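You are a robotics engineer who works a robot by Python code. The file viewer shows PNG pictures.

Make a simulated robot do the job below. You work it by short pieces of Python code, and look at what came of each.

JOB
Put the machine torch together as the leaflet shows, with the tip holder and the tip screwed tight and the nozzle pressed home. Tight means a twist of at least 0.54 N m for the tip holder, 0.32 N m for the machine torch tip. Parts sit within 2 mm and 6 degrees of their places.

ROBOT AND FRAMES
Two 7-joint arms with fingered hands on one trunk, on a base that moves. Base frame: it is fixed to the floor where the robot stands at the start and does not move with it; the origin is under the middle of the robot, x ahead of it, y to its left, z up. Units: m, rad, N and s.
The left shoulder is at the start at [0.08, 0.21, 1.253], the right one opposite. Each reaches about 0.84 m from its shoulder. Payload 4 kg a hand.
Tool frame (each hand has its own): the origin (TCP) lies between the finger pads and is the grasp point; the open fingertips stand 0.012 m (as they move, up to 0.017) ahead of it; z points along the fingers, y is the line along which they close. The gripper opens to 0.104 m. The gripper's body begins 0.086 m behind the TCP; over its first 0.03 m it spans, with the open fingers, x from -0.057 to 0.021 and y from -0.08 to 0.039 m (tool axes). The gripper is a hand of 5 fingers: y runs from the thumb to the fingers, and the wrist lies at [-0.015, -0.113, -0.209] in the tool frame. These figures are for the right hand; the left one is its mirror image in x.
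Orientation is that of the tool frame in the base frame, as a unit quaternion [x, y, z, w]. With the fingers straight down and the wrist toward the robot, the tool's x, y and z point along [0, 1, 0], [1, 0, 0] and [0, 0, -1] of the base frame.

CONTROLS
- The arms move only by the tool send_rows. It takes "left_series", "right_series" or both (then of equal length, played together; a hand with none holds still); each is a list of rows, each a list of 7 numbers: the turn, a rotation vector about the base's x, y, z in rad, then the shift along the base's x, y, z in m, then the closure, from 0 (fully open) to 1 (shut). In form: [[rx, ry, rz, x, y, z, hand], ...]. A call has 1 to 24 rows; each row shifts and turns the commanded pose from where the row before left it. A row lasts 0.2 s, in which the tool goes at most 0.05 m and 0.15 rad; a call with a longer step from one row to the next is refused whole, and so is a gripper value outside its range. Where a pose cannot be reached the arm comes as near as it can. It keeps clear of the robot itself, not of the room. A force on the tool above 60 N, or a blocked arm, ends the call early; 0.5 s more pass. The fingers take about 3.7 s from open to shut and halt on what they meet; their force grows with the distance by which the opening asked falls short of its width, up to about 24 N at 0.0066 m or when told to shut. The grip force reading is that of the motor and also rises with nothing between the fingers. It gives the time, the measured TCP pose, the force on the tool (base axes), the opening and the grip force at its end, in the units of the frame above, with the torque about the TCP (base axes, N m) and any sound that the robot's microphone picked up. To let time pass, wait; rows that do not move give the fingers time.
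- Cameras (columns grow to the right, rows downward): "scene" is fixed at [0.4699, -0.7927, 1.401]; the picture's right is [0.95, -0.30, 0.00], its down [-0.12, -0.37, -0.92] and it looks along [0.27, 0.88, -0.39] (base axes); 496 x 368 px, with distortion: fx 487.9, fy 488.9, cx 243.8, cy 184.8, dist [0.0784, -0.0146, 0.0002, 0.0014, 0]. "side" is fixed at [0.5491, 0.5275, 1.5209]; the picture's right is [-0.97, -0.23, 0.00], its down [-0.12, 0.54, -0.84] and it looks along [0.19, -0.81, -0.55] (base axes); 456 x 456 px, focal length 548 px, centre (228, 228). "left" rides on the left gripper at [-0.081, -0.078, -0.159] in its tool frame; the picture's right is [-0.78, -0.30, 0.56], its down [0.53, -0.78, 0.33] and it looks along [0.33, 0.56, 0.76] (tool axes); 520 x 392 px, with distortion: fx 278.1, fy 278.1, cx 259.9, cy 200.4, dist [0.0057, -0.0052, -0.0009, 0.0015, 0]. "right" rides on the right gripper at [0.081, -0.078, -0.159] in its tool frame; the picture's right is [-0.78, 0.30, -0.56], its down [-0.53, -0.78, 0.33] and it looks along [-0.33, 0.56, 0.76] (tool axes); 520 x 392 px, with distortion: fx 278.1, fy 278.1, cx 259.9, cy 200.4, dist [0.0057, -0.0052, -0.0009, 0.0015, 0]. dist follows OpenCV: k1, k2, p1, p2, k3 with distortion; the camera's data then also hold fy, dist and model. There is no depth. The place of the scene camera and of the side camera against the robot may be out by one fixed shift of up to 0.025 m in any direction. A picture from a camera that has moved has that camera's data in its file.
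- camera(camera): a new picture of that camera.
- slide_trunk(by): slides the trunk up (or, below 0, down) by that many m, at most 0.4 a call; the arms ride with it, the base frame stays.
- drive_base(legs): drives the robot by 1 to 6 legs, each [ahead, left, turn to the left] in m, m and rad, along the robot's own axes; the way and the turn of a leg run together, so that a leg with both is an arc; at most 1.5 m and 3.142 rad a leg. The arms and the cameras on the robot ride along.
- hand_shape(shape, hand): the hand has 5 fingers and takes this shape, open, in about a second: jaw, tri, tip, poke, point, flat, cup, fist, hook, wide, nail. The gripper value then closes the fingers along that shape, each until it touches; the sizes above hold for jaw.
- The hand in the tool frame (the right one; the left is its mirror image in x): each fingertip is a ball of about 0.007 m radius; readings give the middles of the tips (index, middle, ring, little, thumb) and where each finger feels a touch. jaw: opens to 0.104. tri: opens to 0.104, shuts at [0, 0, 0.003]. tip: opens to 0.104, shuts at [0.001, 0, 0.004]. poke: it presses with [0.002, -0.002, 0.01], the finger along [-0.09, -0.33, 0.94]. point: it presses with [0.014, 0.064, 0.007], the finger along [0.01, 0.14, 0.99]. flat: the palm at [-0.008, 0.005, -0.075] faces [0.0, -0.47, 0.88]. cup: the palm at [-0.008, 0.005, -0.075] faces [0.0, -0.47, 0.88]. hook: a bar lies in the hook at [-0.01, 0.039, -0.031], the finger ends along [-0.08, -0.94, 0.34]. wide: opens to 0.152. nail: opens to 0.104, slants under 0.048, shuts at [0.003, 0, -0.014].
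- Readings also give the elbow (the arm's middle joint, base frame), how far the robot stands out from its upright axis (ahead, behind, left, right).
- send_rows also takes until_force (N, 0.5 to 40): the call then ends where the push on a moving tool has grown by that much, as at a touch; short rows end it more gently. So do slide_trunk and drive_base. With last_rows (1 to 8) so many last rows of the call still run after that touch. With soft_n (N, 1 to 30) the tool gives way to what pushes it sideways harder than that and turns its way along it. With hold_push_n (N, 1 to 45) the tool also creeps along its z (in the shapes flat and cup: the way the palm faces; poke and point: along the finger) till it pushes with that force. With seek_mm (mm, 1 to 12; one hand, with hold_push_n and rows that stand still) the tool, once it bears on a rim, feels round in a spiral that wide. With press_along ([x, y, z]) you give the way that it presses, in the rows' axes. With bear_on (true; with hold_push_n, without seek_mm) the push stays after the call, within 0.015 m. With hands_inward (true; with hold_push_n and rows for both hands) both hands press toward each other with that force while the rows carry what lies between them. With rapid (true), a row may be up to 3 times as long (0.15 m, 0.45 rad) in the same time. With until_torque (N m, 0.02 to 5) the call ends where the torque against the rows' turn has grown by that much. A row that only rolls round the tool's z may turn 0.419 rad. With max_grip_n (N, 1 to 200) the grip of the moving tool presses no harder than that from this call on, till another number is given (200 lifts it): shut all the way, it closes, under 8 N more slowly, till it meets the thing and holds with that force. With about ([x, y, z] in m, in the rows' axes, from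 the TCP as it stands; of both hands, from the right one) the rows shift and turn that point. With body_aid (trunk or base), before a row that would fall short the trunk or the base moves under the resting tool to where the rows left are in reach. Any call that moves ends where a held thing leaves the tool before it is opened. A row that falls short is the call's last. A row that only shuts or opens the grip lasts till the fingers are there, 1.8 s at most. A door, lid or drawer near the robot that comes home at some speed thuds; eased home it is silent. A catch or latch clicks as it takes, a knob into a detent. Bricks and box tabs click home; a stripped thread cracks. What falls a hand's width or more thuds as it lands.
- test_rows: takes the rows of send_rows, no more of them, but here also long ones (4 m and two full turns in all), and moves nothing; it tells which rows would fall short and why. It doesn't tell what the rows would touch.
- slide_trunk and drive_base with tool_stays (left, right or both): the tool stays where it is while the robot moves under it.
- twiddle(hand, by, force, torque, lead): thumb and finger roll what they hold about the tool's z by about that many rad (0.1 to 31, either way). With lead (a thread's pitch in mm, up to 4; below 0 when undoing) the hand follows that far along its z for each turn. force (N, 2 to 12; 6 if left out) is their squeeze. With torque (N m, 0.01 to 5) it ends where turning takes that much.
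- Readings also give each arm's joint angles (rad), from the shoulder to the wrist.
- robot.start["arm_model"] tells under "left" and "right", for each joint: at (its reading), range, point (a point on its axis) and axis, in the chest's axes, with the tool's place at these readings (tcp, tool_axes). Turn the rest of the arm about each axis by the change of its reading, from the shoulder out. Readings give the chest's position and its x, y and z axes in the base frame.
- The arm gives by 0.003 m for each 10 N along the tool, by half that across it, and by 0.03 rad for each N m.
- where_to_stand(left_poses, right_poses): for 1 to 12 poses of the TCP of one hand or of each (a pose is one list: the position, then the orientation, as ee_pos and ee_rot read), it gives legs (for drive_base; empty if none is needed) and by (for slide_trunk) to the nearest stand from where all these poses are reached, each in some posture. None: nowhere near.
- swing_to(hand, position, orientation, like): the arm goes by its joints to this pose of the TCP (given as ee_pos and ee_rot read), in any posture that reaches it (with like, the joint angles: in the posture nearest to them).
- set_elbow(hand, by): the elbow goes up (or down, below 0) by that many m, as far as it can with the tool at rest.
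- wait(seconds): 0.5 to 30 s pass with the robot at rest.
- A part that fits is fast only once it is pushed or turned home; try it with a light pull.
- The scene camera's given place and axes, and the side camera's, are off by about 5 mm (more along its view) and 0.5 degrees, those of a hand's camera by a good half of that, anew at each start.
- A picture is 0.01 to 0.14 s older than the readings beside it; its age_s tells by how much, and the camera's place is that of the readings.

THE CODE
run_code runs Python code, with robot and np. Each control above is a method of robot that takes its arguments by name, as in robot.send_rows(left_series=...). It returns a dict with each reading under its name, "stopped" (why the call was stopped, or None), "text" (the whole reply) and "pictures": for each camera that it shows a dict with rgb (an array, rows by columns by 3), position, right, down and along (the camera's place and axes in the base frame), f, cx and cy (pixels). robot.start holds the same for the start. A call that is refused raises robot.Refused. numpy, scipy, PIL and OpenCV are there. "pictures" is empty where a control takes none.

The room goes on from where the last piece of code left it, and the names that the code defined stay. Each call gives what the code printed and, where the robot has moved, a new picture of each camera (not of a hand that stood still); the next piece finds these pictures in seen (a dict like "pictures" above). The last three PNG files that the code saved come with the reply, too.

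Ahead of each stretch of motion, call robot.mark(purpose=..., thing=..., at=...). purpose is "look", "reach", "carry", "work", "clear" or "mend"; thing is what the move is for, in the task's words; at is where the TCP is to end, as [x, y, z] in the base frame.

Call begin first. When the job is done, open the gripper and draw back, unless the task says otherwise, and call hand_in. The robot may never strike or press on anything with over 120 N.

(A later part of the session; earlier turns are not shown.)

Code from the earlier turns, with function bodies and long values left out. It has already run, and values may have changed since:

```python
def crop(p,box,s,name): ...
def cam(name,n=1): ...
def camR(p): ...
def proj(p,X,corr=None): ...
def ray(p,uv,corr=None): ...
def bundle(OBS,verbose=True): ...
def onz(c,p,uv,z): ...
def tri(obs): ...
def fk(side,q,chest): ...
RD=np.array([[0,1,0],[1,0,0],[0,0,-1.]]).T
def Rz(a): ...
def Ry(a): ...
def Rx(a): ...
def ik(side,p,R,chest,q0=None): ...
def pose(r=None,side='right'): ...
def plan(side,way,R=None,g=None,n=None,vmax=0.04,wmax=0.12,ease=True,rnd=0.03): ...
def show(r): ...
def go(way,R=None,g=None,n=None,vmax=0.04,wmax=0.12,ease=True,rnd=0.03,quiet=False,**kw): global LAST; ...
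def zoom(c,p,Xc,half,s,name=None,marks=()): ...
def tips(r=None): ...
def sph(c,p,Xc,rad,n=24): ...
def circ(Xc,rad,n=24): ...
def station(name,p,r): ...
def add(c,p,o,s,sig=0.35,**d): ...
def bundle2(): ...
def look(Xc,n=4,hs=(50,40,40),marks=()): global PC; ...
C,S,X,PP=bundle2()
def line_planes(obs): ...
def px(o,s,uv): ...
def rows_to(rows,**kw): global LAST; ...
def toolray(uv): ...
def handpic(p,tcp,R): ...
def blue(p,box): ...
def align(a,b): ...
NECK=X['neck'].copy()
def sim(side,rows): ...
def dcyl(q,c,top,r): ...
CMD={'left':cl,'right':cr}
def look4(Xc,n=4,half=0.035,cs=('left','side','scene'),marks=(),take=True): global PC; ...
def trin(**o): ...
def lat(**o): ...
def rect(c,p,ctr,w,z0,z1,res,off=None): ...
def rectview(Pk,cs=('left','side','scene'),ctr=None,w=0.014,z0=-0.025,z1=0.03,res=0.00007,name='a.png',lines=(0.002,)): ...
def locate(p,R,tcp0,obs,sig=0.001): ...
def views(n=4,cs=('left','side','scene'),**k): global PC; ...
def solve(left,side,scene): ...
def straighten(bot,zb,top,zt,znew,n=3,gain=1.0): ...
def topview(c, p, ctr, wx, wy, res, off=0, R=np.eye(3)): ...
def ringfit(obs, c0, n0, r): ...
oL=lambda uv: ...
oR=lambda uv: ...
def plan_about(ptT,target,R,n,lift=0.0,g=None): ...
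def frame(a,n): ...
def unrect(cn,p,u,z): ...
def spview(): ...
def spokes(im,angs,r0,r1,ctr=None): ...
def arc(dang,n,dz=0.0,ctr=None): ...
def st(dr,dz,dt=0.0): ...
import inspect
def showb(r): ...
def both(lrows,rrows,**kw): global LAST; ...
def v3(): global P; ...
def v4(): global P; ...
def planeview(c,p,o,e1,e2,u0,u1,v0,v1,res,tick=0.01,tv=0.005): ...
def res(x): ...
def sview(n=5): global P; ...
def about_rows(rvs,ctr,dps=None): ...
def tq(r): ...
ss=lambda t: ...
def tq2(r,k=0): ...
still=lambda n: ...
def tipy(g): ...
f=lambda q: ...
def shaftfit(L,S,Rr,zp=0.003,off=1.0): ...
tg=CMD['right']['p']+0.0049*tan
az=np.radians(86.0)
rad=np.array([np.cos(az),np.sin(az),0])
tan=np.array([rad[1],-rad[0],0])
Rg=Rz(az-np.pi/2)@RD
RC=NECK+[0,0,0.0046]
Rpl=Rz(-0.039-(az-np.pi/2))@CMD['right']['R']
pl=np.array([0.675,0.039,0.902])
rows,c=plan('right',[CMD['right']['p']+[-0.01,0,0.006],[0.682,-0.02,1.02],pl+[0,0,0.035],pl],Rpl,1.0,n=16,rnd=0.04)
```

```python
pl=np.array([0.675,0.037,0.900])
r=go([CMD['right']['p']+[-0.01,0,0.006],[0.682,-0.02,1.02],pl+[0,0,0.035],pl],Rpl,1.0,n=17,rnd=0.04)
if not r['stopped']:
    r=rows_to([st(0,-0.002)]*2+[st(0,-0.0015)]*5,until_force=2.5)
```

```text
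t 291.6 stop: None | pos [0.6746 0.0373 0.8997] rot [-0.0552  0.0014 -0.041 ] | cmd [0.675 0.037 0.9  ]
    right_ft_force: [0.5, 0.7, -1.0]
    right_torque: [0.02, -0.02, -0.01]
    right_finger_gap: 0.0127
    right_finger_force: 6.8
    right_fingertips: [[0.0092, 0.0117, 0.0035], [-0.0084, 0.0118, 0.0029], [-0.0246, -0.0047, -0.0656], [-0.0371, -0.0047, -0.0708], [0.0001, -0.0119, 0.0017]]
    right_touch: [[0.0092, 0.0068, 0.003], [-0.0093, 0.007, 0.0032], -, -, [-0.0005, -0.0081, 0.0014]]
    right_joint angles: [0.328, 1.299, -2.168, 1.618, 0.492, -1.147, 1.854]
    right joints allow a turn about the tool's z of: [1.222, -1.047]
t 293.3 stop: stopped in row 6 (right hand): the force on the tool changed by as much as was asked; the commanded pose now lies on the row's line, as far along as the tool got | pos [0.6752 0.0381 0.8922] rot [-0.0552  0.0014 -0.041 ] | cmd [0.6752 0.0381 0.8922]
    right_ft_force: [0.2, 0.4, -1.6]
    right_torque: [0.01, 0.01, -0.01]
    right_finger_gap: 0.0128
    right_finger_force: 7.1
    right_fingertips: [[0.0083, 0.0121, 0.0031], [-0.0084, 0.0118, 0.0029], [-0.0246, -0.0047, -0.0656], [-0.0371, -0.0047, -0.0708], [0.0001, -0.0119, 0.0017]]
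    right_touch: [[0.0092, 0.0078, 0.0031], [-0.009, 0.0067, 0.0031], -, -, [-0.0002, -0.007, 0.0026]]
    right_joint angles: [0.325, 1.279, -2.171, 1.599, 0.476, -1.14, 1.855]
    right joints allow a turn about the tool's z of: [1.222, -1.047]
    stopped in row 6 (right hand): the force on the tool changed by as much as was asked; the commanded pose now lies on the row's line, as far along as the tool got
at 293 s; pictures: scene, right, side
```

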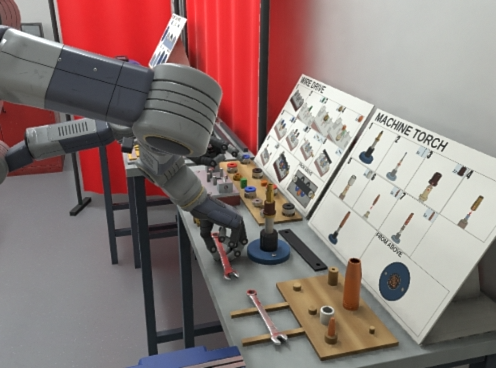

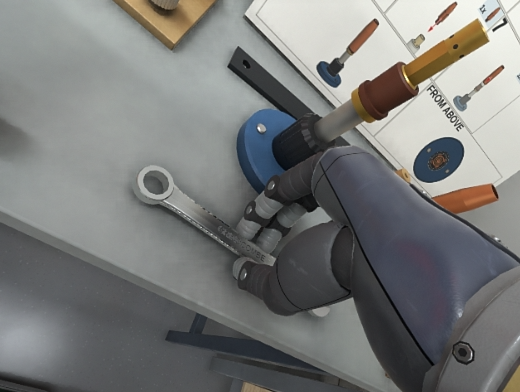

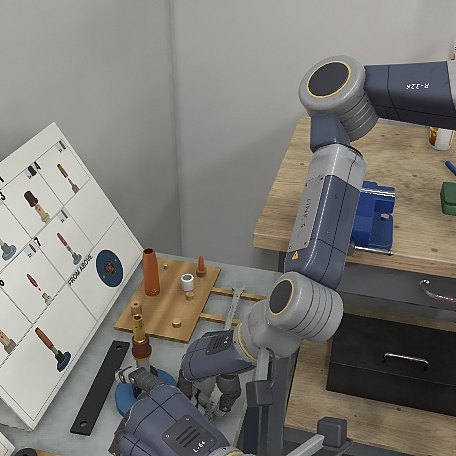

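```python
def clear(rows,obs):
    out={k:9 for k in obs}
    for p,R in sim('right',np.array(rows)):
        for q,rr_ in HP2:
            for k,(c_,top,r_) in obs.items(): out[k]=min(out[k],dcyl(p+R@np.array(q),c_,top,r_)-rr_)
    print({k:round(v*1000,1) for k,v in out.items()})
HP2=[([0.009,0.028,0.004],0.008),([-0.009,0.028,0.004],0.008),([0.009,0.04,-0.012],0.009),([-0.009,0.04,-0.012],0.009),([0.01,0.047,-0.033],0.01),([-0.009,0.05,-0.033],0.01),([0.011,0.025,-0.07],0.013),([0,-0.029,0.003],0.009),([0,-0.04,-0.015],0.011),([0,-0.04,-0.08],0.026),([-0.028,0.021,-0.036],0.009),([-0.027,0,-0.039],0.008),([-0.046,0.018,-0.047],0.009),([-0.042,0,-0.048],0.008),([-0.03,0,-0.1],0.035),([-0.015,-0.113,-0.209],0.06),([0.081,-0.078,-0.159],0.03)]
OBS=dict(torch=(NECK,1.036,0.013),noz=(X['noz'],0.978,0.0135),tip=(X['tip'],0.931,0.006))
Rw=Rz(-0.35)@RD
W=X['white']; pre=np.array([W[0],W[1],0.94])+Rw@[0,0.0005,0]
p0=CMD['right']['p']
rows0=[[0]*6+[0.80],[0,0,0,0,0,0.001,0.75]]
save=dict(CMD['right']); CMD['right']=dict(p=p0+[0,0,0.001],R=save['R'],g=0.75)
rows1,c=plan('right',[p0+[0,0,0.05],[0.70,-0.09,0.975],[0.765,-0.2,0.975],pre],Rw,0.6,n=15,rnd=0.035)
CMD['right']=save
clear(rows0+rows1+[[0,0,0,0,0,-0.0335,0.6]],OBS)
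print(robot.test_rows(right_series=[[float(v) for v in x] for x in rows0+rows1+[[0,0,0,0,0,-0.0335,0.6]]])['text'])
```

```text
{'torch': np.float64(22.6), 'noz': np.float64(9.7), 'tip': np.float64(10.6)}
every row is in reach
right fingertips at the last pose, as now bent (base frame): [[0.797, -0.206, 0.903], [0.791, -0.223, 0.903], [0.771, -0.233, 0.972], [0.765, -0.244, 0.977], [0.772, -0.206, 0.904]]
at 293 s; pictures: scene, side
```

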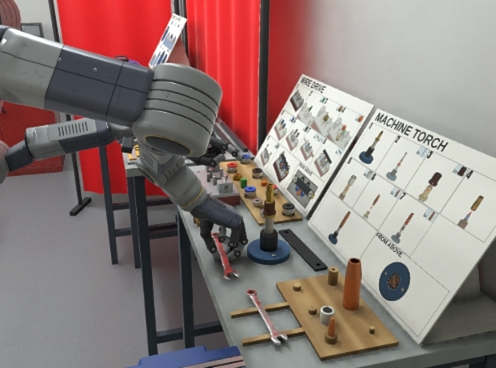

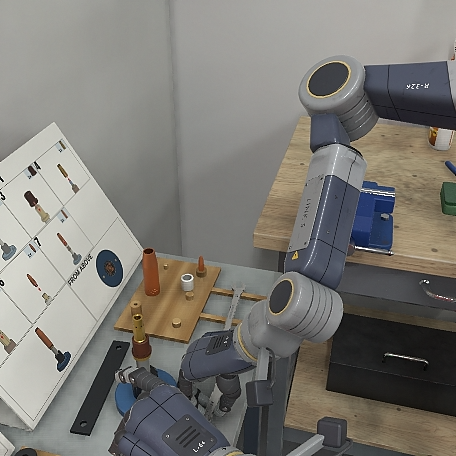

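```python
robot.mark(purpose='clear',thing='13 mm spanner',at=[float(v) for v in p0+[0,0,0.001]])
r=rows_to(rows0)
robot.mark(purpose='reach',thing='gas diffuser',at=[float(pre[0]),float(pre[1]),0.9065])
r=rows_to(rows1); print(r['right_elbow'])
P={k:cam(k,4) for k in('right','side','scene')}
P['right']=handpic(P['right'],CMD['right']['p'],CMD['right']['R'])
circ=lambda c,r_,n=24:np.array(c)+r_*np.c_[np.cos(np.linspace(0,2*np.pi,n,endpoint=False)),np.sin(np.linspace(0,2*np.pi,n,endpoint=False)),np.zeros(n)]
zoom('right',P['right'],W,(70,60),7,'a.png',marks=[circ(W,0.0105),circ(X['p2'],0.0075),circ(X['p1'],0.0075),[X['lsth']]]);
zoom('side',P['side'],W,(30,35),12,'b.png',marks=[circ(W,0.0105)]);
zoom('scene',P['scene'],W,(35,35),12,'c.png',marks=[circ(W,0.0105)]);
```

```text
t 295.4 stop: None | pos [0.6759 0.0373 0.8928] rot [-0.0566  0.     -0.041 ] | cmd [0.6752 0.0381 0.8932]
    right_ft_force: [-1.0, -0.7, 0.5]
    right_torque: [-0.02, -0.02, -0.01]
    right_finger_gap: 0.0275
    right_finger_force: 0.0
    right_fingertips: [[0.0085, 0.019, 0.0047], [-0.0081, 0.0187, 0.0031], [-0.0261, -0.0067, -0.0566], [-0.0365, -0.0079, -0.0611], [0.0007, -0.0205, 0.0028]]
    right_joint angles: [0.328, 1.283, -2.171, 1.599, 0.478, -1.138, 1.854]
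    right joints allow a turn about the tool's z of: [1.222, -1.047]
t 299.3 stop: None | pos [ 0.7829 -0.2116  0.9392] rot [ 0.0014  0.0014 -0.3482] | cmd [ 0.7833 -0.2091  0.94  ]
    right_ft_force: [0.0, -0.1, 0.5]
    right_torque: [-0.02, -0.02, -0.01]
    right_finger_gap: 0.0424
    right_finger_force: 0.0
    right_fingertips: [[0.0093, 0.0268, 0.0042], [-0.0092, 0.0265, 0.0038], [-0.0261, -0.0067, -0.0566], [-0.0365, -0.0079, -0.0611], [-0.0003, -0.0288, 0.002]]
    right_joint angles: [0.813, 1.496, -2.169, 1.396, 0.78, -0.733, 1.508]
    right joints allow a turn about the tool's z of: [1.92, -0.524]
[0.4757, -0.3418, 1.3194]
a.png right origin (162, 199) scale 7
b.png side origin (157, 242) scale 12
c.png scene origin (292, 274) scale 12
at 299 s; pictures: scene, right, side, a.png, b.png, c.png
```

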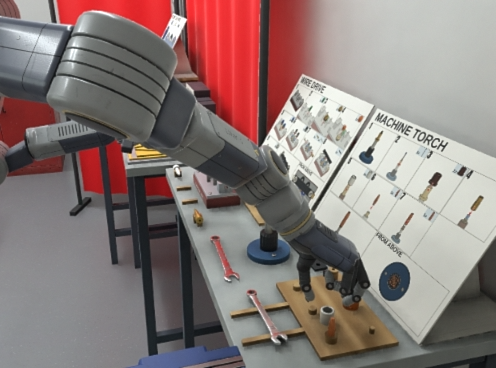

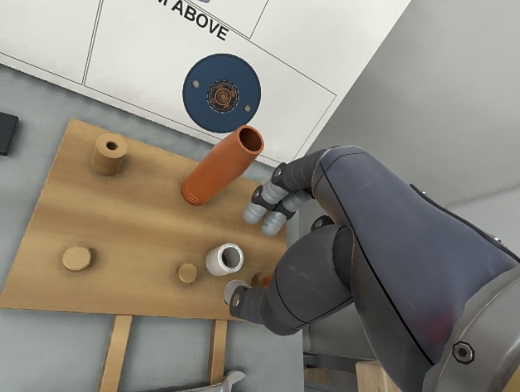

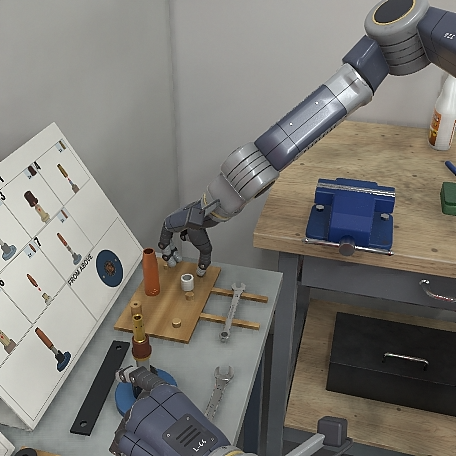

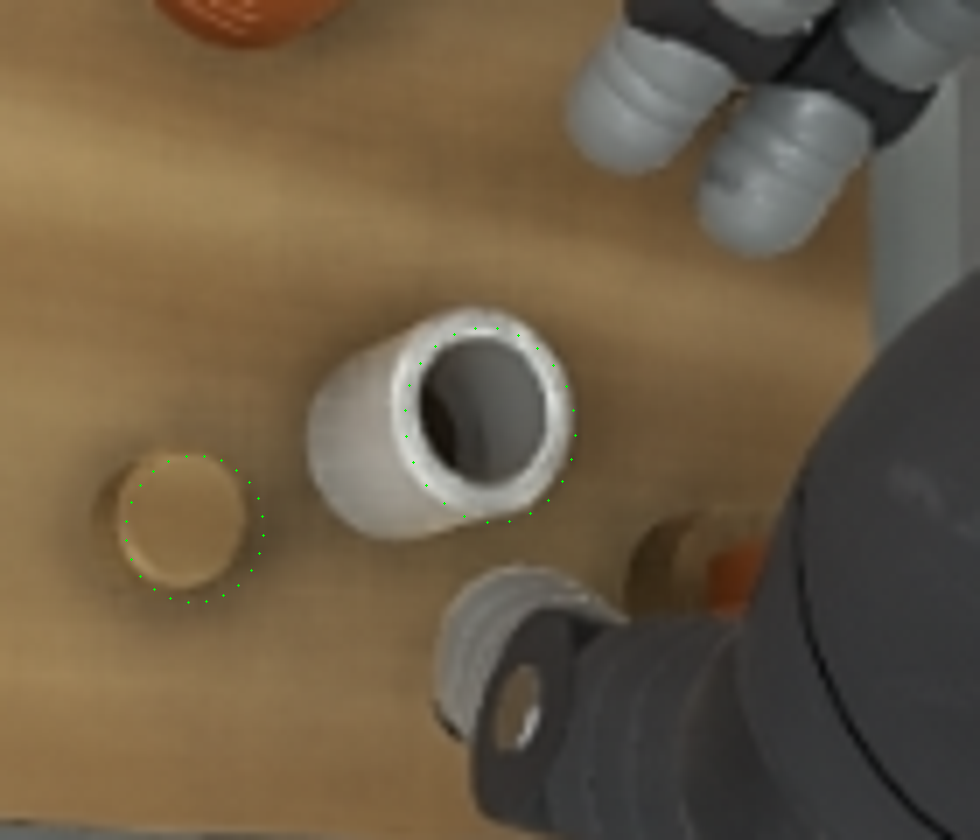

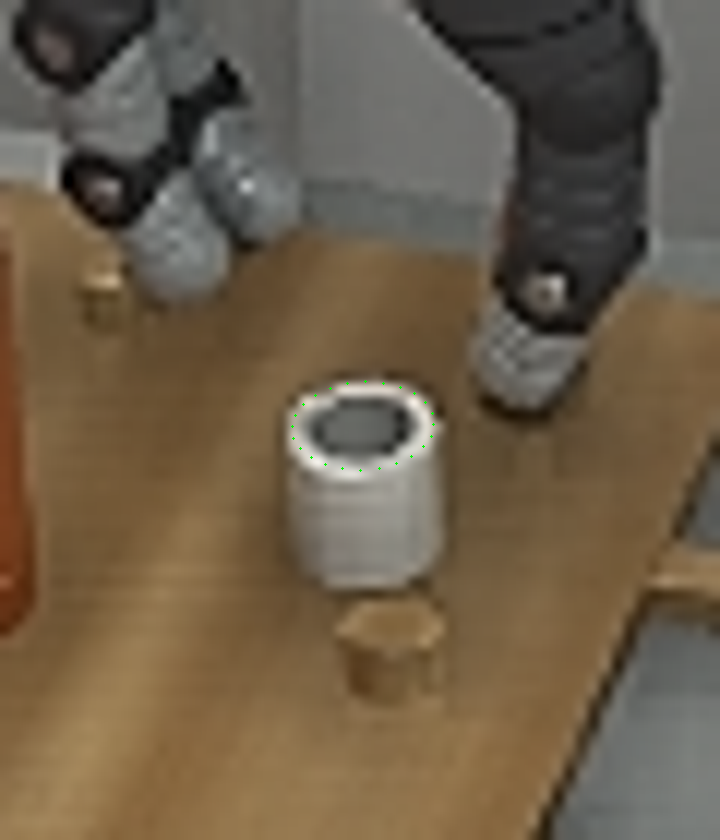

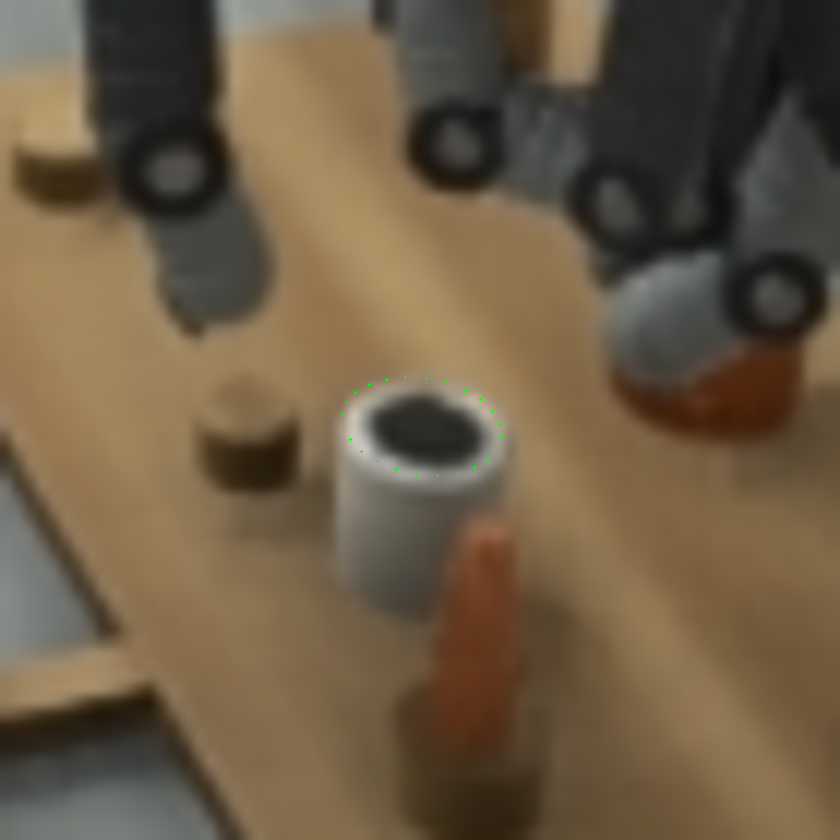

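```python
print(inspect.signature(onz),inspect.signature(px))
uv=np.array([162,199])+np.array([483,412])/7-0.5
o,d=P['right']['position'],ray(P['right'],uv,C['right'])
d=np.ravel(d if not isinstance(d,tuple) else d[1]); Wh=o+d*(0.912-o[2])/d[2]; print(Wh,Wh-W)
tg=np.array([Wh[0],Wh[1],0.9075])+Rw@[0,0.0005,0]
assert np.linalg.norm(Wh-W)<0.003
r=go([tg],Rw,0.66,n=6)
r=rows_to([[0]*6+[1.0]]*3,max_grip_n=8)
P={k:cam(k,4) for k in('right','side','scene')}
crop(P['right'],(180,190,320,310),7,'a.png')
zoom('side',P['side'],W,(30,35),12,'b.png',marks=[circ(W,0.0105)]);
```

```text
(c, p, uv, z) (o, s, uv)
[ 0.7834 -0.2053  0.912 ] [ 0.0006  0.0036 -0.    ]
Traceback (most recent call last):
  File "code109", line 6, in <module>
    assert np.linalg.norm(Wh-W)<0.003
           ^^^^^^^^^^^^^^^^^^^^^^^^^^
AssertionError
at 299 s; pictures: none, as the robot has not moved
```

```python
Wh=np.ravel(onz('right',P['right'],uv,0.912)); print(Wh,Wh-W)
assert np.linalg.norm(Wh-W)<0.0025
tg=np.array([Wh[0],Wh[1],0.9075])+Rw@[0,0.0005,0]
r=go([tg],Rw,0.66,n=6)
r=rows_to([[0]*6+[1.0]]*3,max_grip_n=8)
P={k:cam(k,4) for k in('right','side','scene')}
crop(P['right'],(180,190,320,310),7,'a.png')
zoom('side',P['side'],W,(30,35),12,'b.png',marks=[circ(W,0.0105)]);
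```

```text
[ 0.7839 -0.2077  0.912 ] [ 0.0011  0.0012 -0.    ]
t 301.0 stop: None | pos [ 0.7838 -0.2092  0.9069] rot [ 0.0028  0.     -0.3498] | cmd [ 0.7844 -0.2079  0.9075]
    right_ft_force: [-1.0, -0.7, 0.4]
    right_torque: [0.01, 0.02, 0.01]
    right_finger_gap: 0.0362
    right_finger_force: 0.1
    right_fingertips: [[0.0099, 0.0239, 0.0046], [-0.0092, 0.0244, 0.0035], [-0.0244, -0.0069, -0.0553], [-0.0365, -0.0079, -0.0611], [0.0004, -0.0259, 0.0037]]
    right_joint angles: [0.787, 1.414, -2.194, 1.318, 0.712, -0.702, 1.541]
    right joints allow a turn about the tool's z of: [1.745, -0.524]
t 303.1 stop: None | pos [ 0.784  -0.2095  0.9069] rot [ 0.0014  0.0014 -0.3498] | cmd [ 0.7844 -0.2079  0.9075]
    right_ft_force: [-0.7, -0.6, 0.3]
    right_mean force: [-0.09, -0.01, 0.19]
    right_torque: [0.02, -0.04, -0.01]
    right_finger_gap: 0.017
    right_finger_force: 6.7
    right_fingertips: [[0.0084, 0.0136, 0.0027], [-0.0074, 0.0123, 0.0042], [-0.0259, -0.0078, -0.0624], [-0.0362, -0.006, -0.0678], [0.0003, -0.0181, 0.002]]
    right_touch: [[0.0052, 0.0077, 0.0028], [-0.0051, 0.0079, 0.0038], -, -, [-0.0001, -0.0124, 0.0019]]
    right_joint angles: [0.789, 1.415, -2.192, 1.319, 0.712, -0.702, 1.539]
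    right joints allow a turn about the tool's z of: [1.745, -0.524]
b.png side origin (157, 242) scale 12
at 303 s; pictures: scene, right, side, a.png, b.png
```

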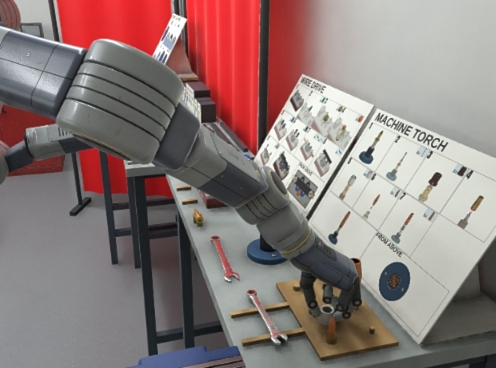

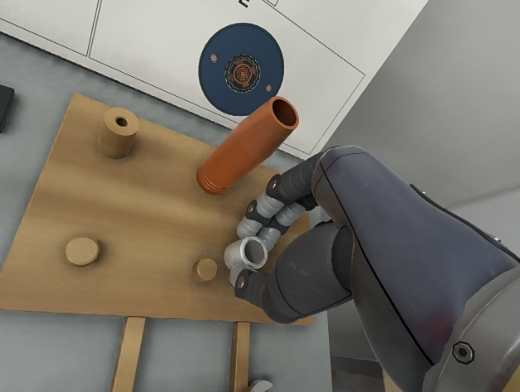

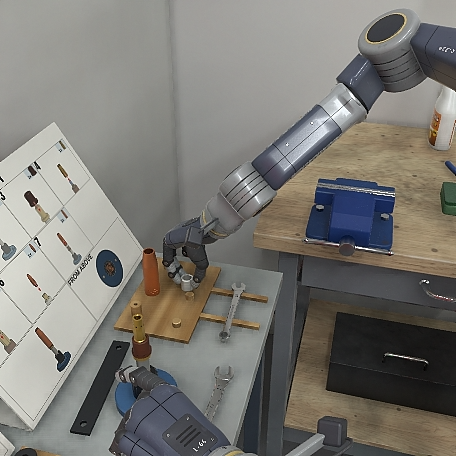

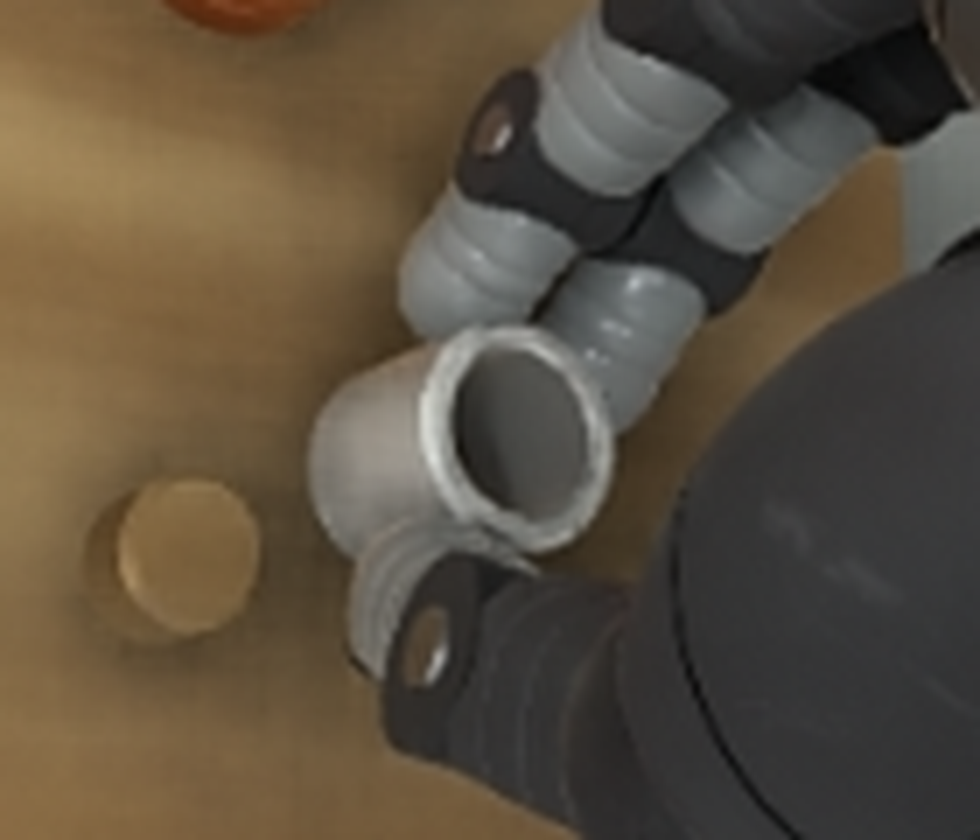

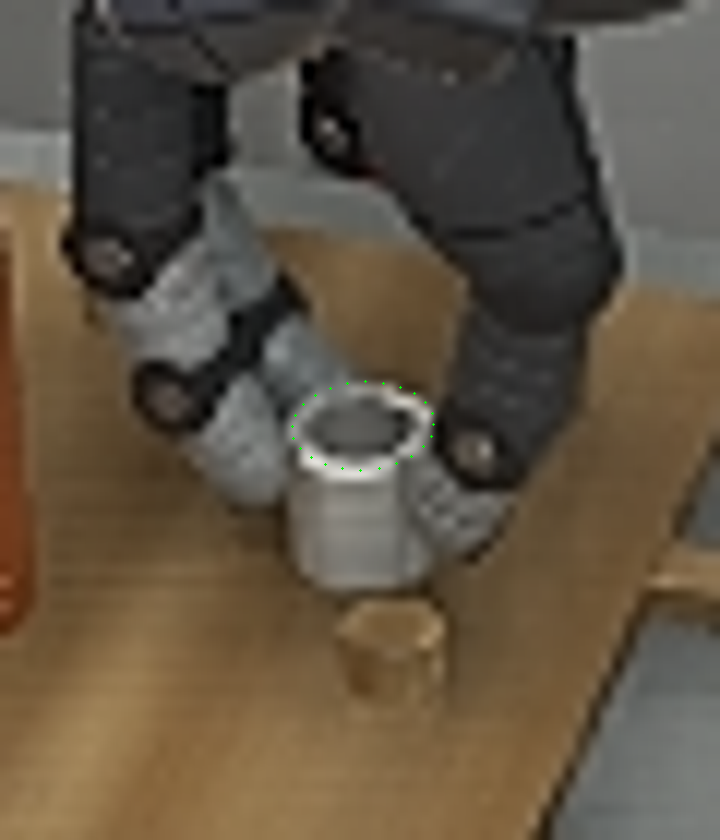

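```python
Rt=Rz(0.0)@RD
p0=CMD['right']['p']; DB=np.array([0,-0.001,0.020])
tg=NECK+[0,0,0.033]-Rt@DB
rows,c=plan('right',[p0+[0,0,0.085],[0.772,-0.06,1.08],tg+[0,0,0.018],tg],Rt,1.0,n=17,rnd=0.03)
clear(rows,OBS); print(robot.test_rows(right_series=rows)['text'][:200])
robot.mark(purpose='carry',thing='gas diffuser',at=[float(v) for v in tg+[0,0,-0.0425]])
r=rows_to(rows)
P=views(n=5,z0=0.01,z1=0.065,res=0.00007,w=0.015,lines=(0.006,0.011))
crop(P['right'],(180,190,320,310),7,'b.png')
```

```text
{'torch': np.float64(17.0), 'noz': np.float64(7.4), 'tip': np.float64(15.1)}
every row is in reach
right fingertips at the last pose, as now bent (base frame): [[0.785, 0.04, 1.057], [0.784, 0.024, 1.056], [0.765, 0.006, 1.123], [0.766, -0.005, 1.128], [0.754, 0.032, 1.058]]
t 307.7 stop: None | pos [0.7725 0.0315 1.0595] rot [ 0.0099 -0.0014  0.    ] | cmd [0.7728 0.0328 1.0603]
    right_ft_force: [-0.7, 0.9, -0.6]
    right_torque: [0.01, 0.01, 0.01]
    right_finger_gap: 0.0147
    right_finger_force: 8.3
    right_fingertips: [[0.0093, 0.013, 0.0046], [-0.009, 0.0125, 0.0044], [-0.0254, -0.0036, -0.0656], [-0.0373, -0.0042, -0.071], [0.0007, -0.0165, 0.0032]]
    right_touch: [[0.0073, 0.0078, 0.005], [-0.0062, 0.0077, 0.0036], -, -, [-0.0012, -0.0124, 0.0027]]
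    right_joint angles: [0.384, 1.74, -1.979, 1.552, 1.056, -0.965, 1.452]
    right joints allow a turn about the tool's z of: [2.094, -2.443]
left right = [-0.5323 -0.8466]
side right = [-0.9119 -0.4104]
scene right = [ 0.9392 -0.3434]
panel width 430 mm/px 0.06999999999999999
at 308 s; pictures: scene, right, side, a.png, b.png
```

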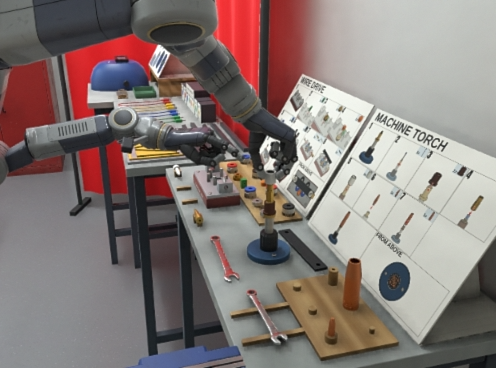

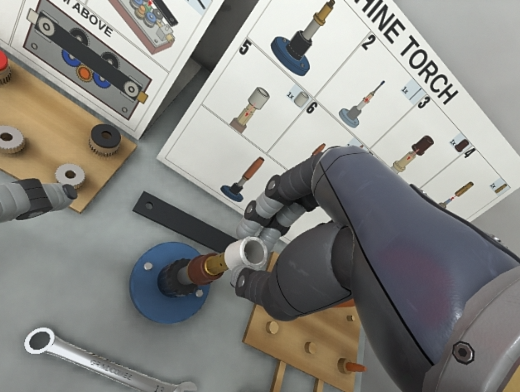

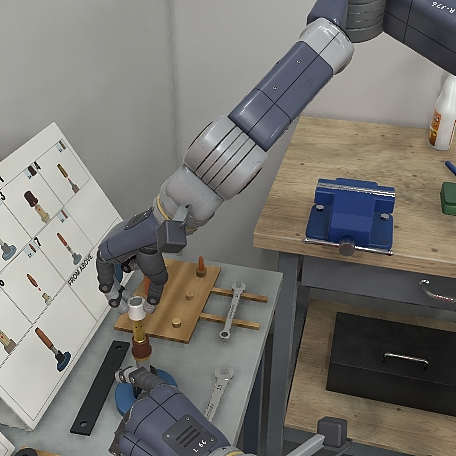

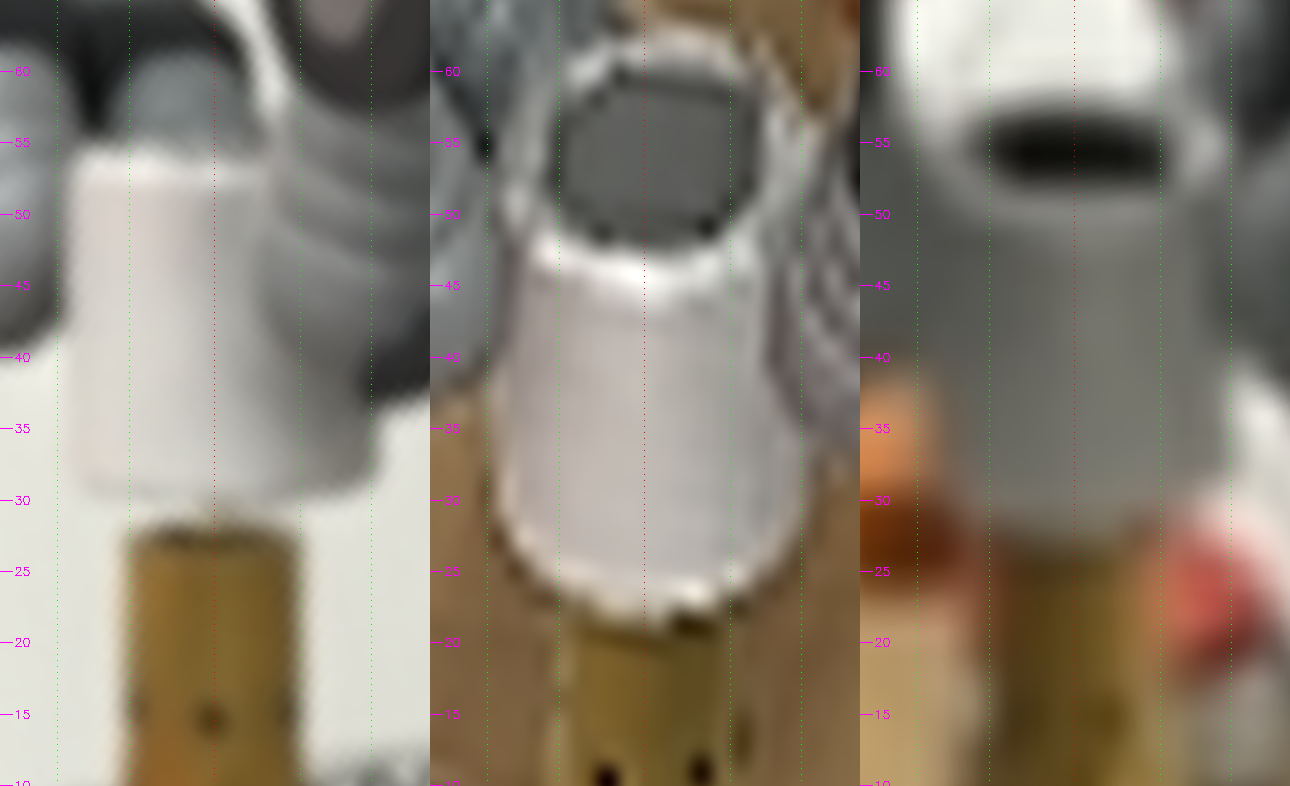

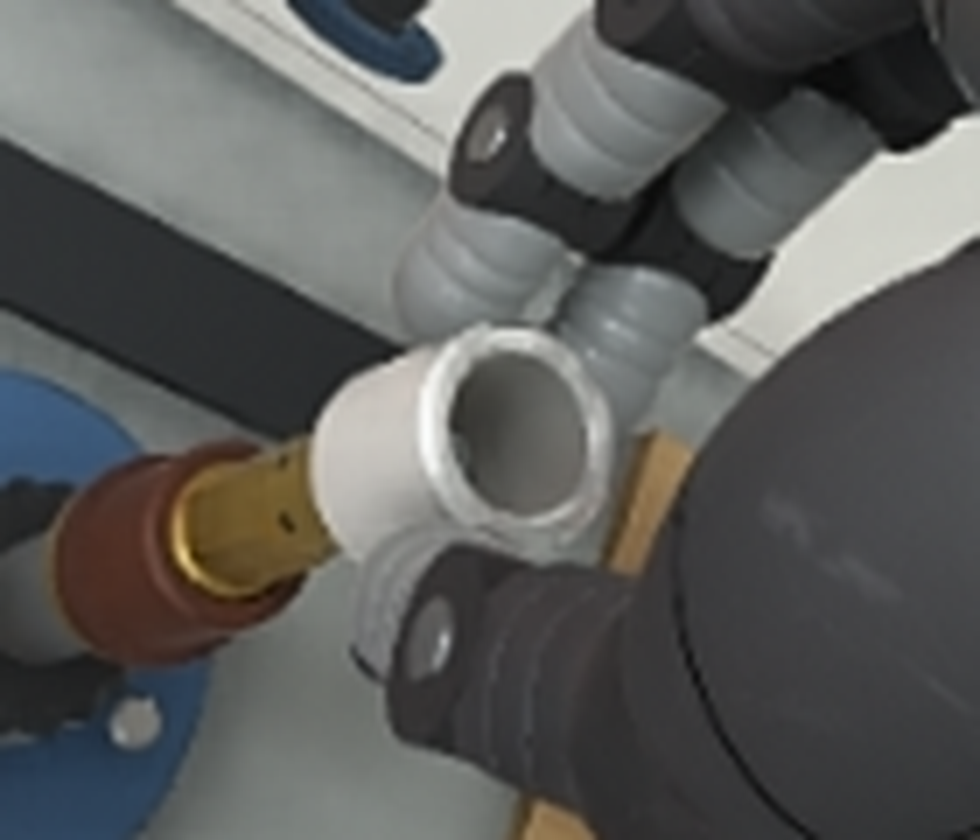

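```python
r=straighten(np.array([0.0001,-0.00115]),0.0315,np.array([-0.0005,-0.00025]),0.054,0.021,n=4,gain=0.7)
P=views(n=5,z0=-0.005,z1=0.052,res=0.00007,w=0.015,lines=(0.006,0.011))
```

```text
bot [ 0.0001 -0.0011] up [-0.0187  0.028   0.9994]
t 308.6 stop: None | pos [0.7736 0.0324 1.0499] rot [ 0.0269  0.0212 -0.0028] | cmd [0.7731 0.0333 1.0498]
    right_ft_force: [1.1, -0.4, -0.3]
    right_torque: [-0.01, -0.01, 0.0]
    right_finger_gap: 0.0148
    right_finger_force: 8.0
    right_fingertips: [[0.0093, 0.013, 0.0046], [-0.009, 0.0125, 0.0044], [-0.0254, -0.0036, -0.0656], [-0.0373, -0.0042, -0.071], [0.0007, -0.0165, 0.0032]]
    right_touch: [[0.007, 0.0078, 0.0042], [-0.0059, 0.0085, 0.0038], -, -, [0.0005, -0.012, 0.0034]]
    right_joint angles: [0.391, 1.71, -1.981, 1.534, 1.059, -0.942, 1.436]
    right joints allow a turn about the tool's z of: [2.094, -0.524]
left right = [-0.5323 -0.8466]
side right = [-0.9119 -0.4104]
scene right = [ 0.9392 -0.3434]
panel width 430 mm/px 0.06999999999999999
at 309 s; pictures: scene, right, side, a.png
```

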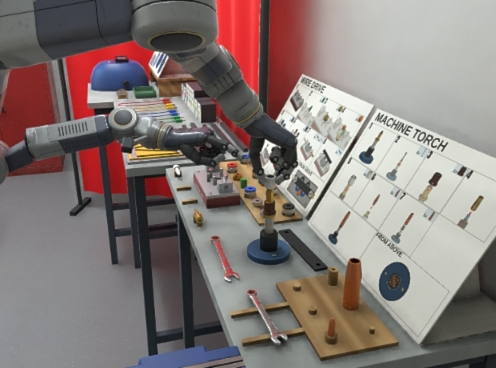

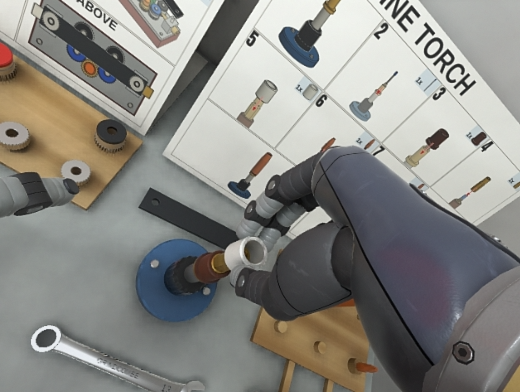

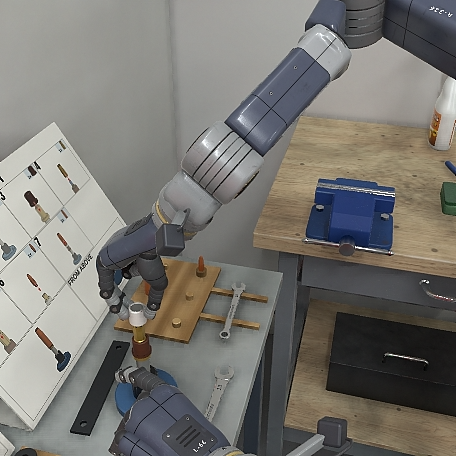

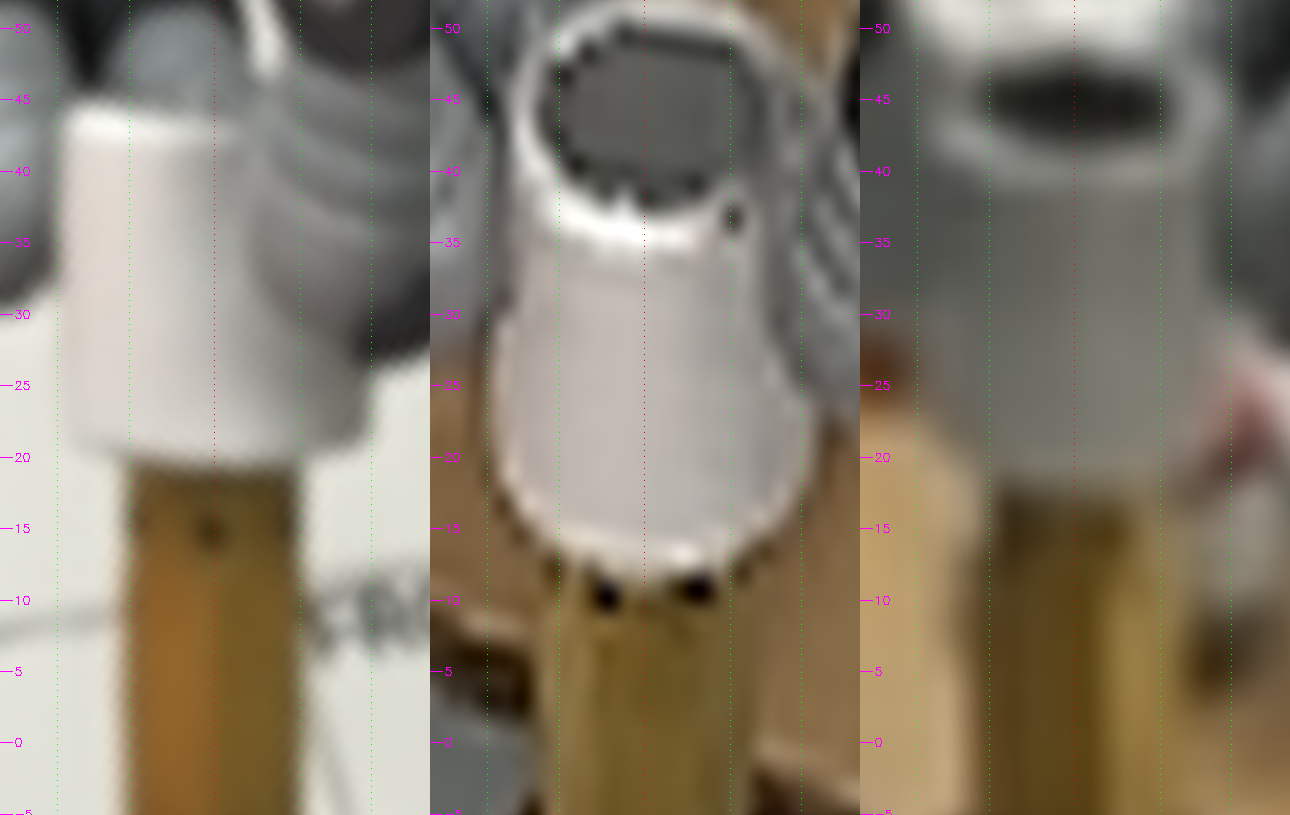

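```python
e=solve(0,0.5,0.0); print(e)
rows=[[0,0,0,-e[0],-e[1],-0.0015,1]]+[st(0,-d) for d in[0.0015,0.002,0.002]+[0.003]*6+[0.002,0.002,0.0015,0.0015,0.001]]
r=rows_to(rows,until_force=2.5)
P=views(n=5,z0=-0.025,z1=0.035,res=0.00007,w=0.015,lines=(0.006,0.011))
```

```text
[-0.0002  0.    ]
t 312.4 stop: stopped in row 15 (right hand): the force on the tool changed by as much as was asked; the commanded pose now lies on the row's line, as far along as the tool got | pos [0.7728 0.0313 1.019 ] rot [ 0.0269  0.0212 -0.0028] | cmd [0.7728 0.0313 1.019 ]
    right_ft_force: [-0.3, 1.0, 0.6]
    right_torque: [0.0, 0.01, 0.0]
    right_finger_gap: 0.0149
    right_finger_force: 8.0
    right_fingertips: [[0.0093, 0.013, 0.0046], [-0.009, 0.0125, 0.0044], [-0.0254, -0.0036, -0.0656], [-0.0373, -0.0042, -0.071], [0.0008, -0.0168, 0.0024]]
    right_touch: [[0.007, 0.0083, 0.0048], [-0.005, 0.0085, 0.0045], -, -, [-0.0002, -0.0121, 0.0032]]
    right_joint angles: [0.375, 1.646, -2.026, 1.504, 0.983, -0.908, 1.48]
    right joints allow a turn about the tool's z of: [2.094, -0.524]
    stopped in row 15 (right hand): the force on the tool changed by as much as was asked; the commanded pose now lies on the row's line, as far along as the tool got
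left right = [-0.5323 -0.8466]
side right = [-0.9119 -0.4104]
scene right = [ 0.9392 -0.3434]
panel width 430 mm/px 0.06999999999999999
at 312 s; pictures: scene, right, side, a.png
```

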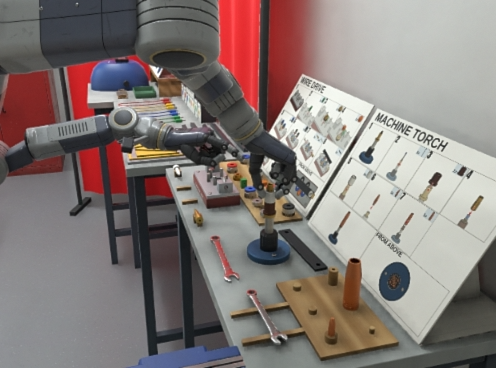

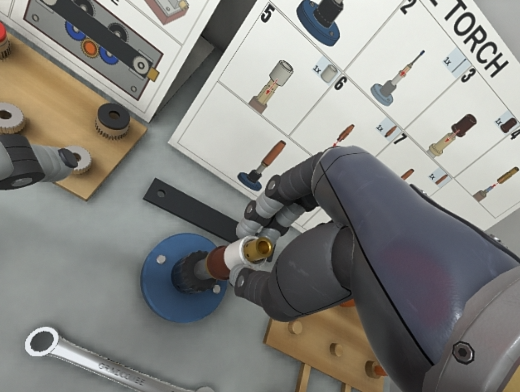

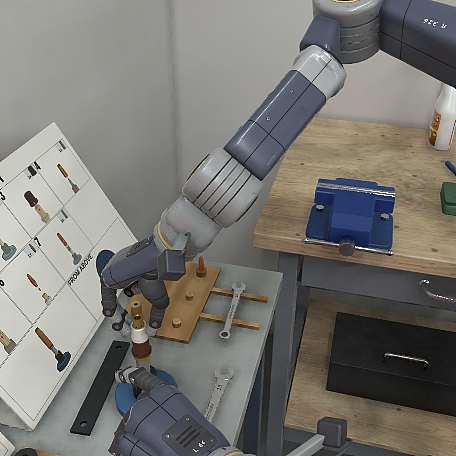

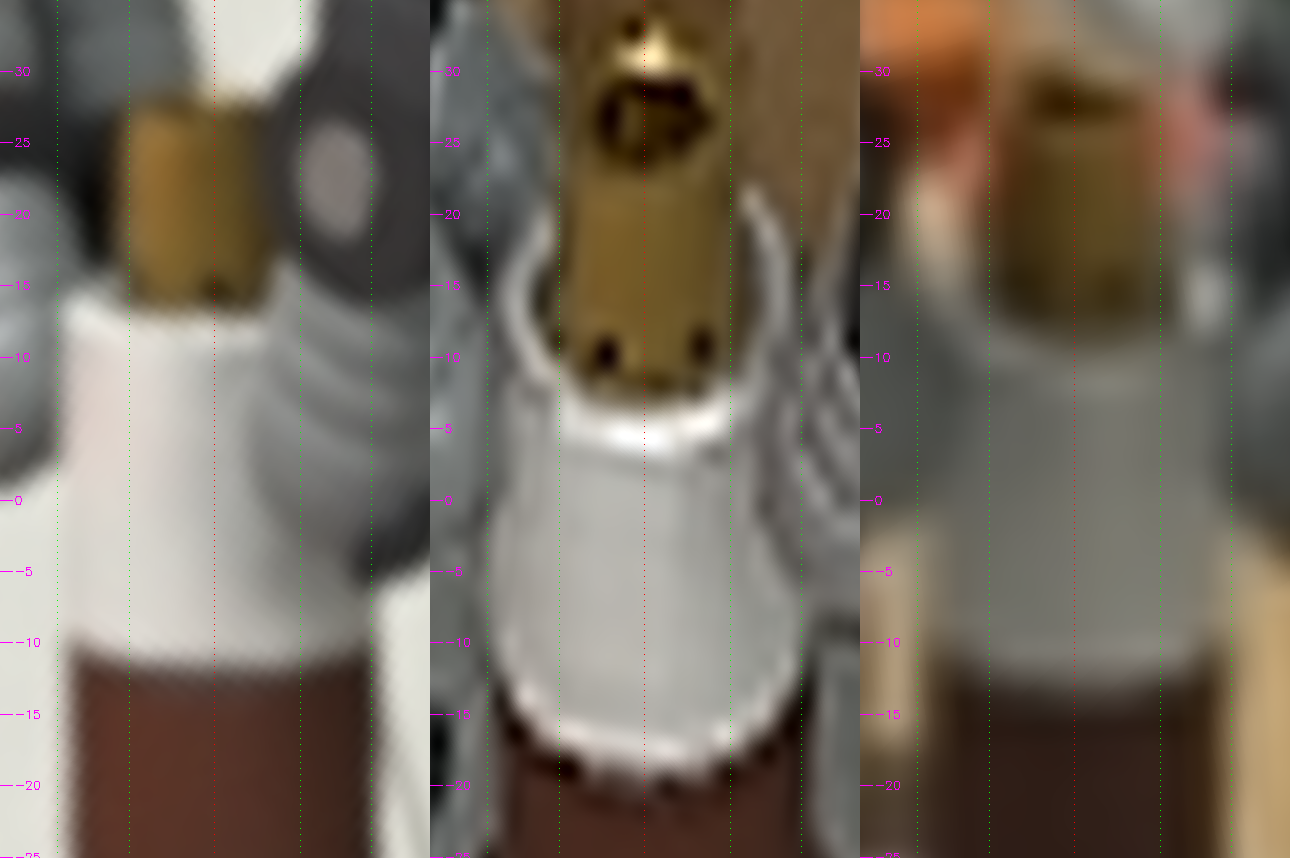

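```python
P={k:cam(k,12) for k in('right','side','scene','left')}
T=X['tip']
rectview(P,cs=('side','scene'),ctr=T,z0=-0.05,z1=0.008,res=0.00007,w=0.015,lines=(0.005,))
crop(P['right'],(305,100,385,170),12,'b.png')
crop(P['left'],(295,105,360,160),14,'c.png')
```

```text
side right = [-0.9624 -0.2718]
scene right = [ 0.8753 -0.4836]
panel width 430 mm/px 0.06999999999999999
at 312 s; pictures: a.png, b.png, c.png
```

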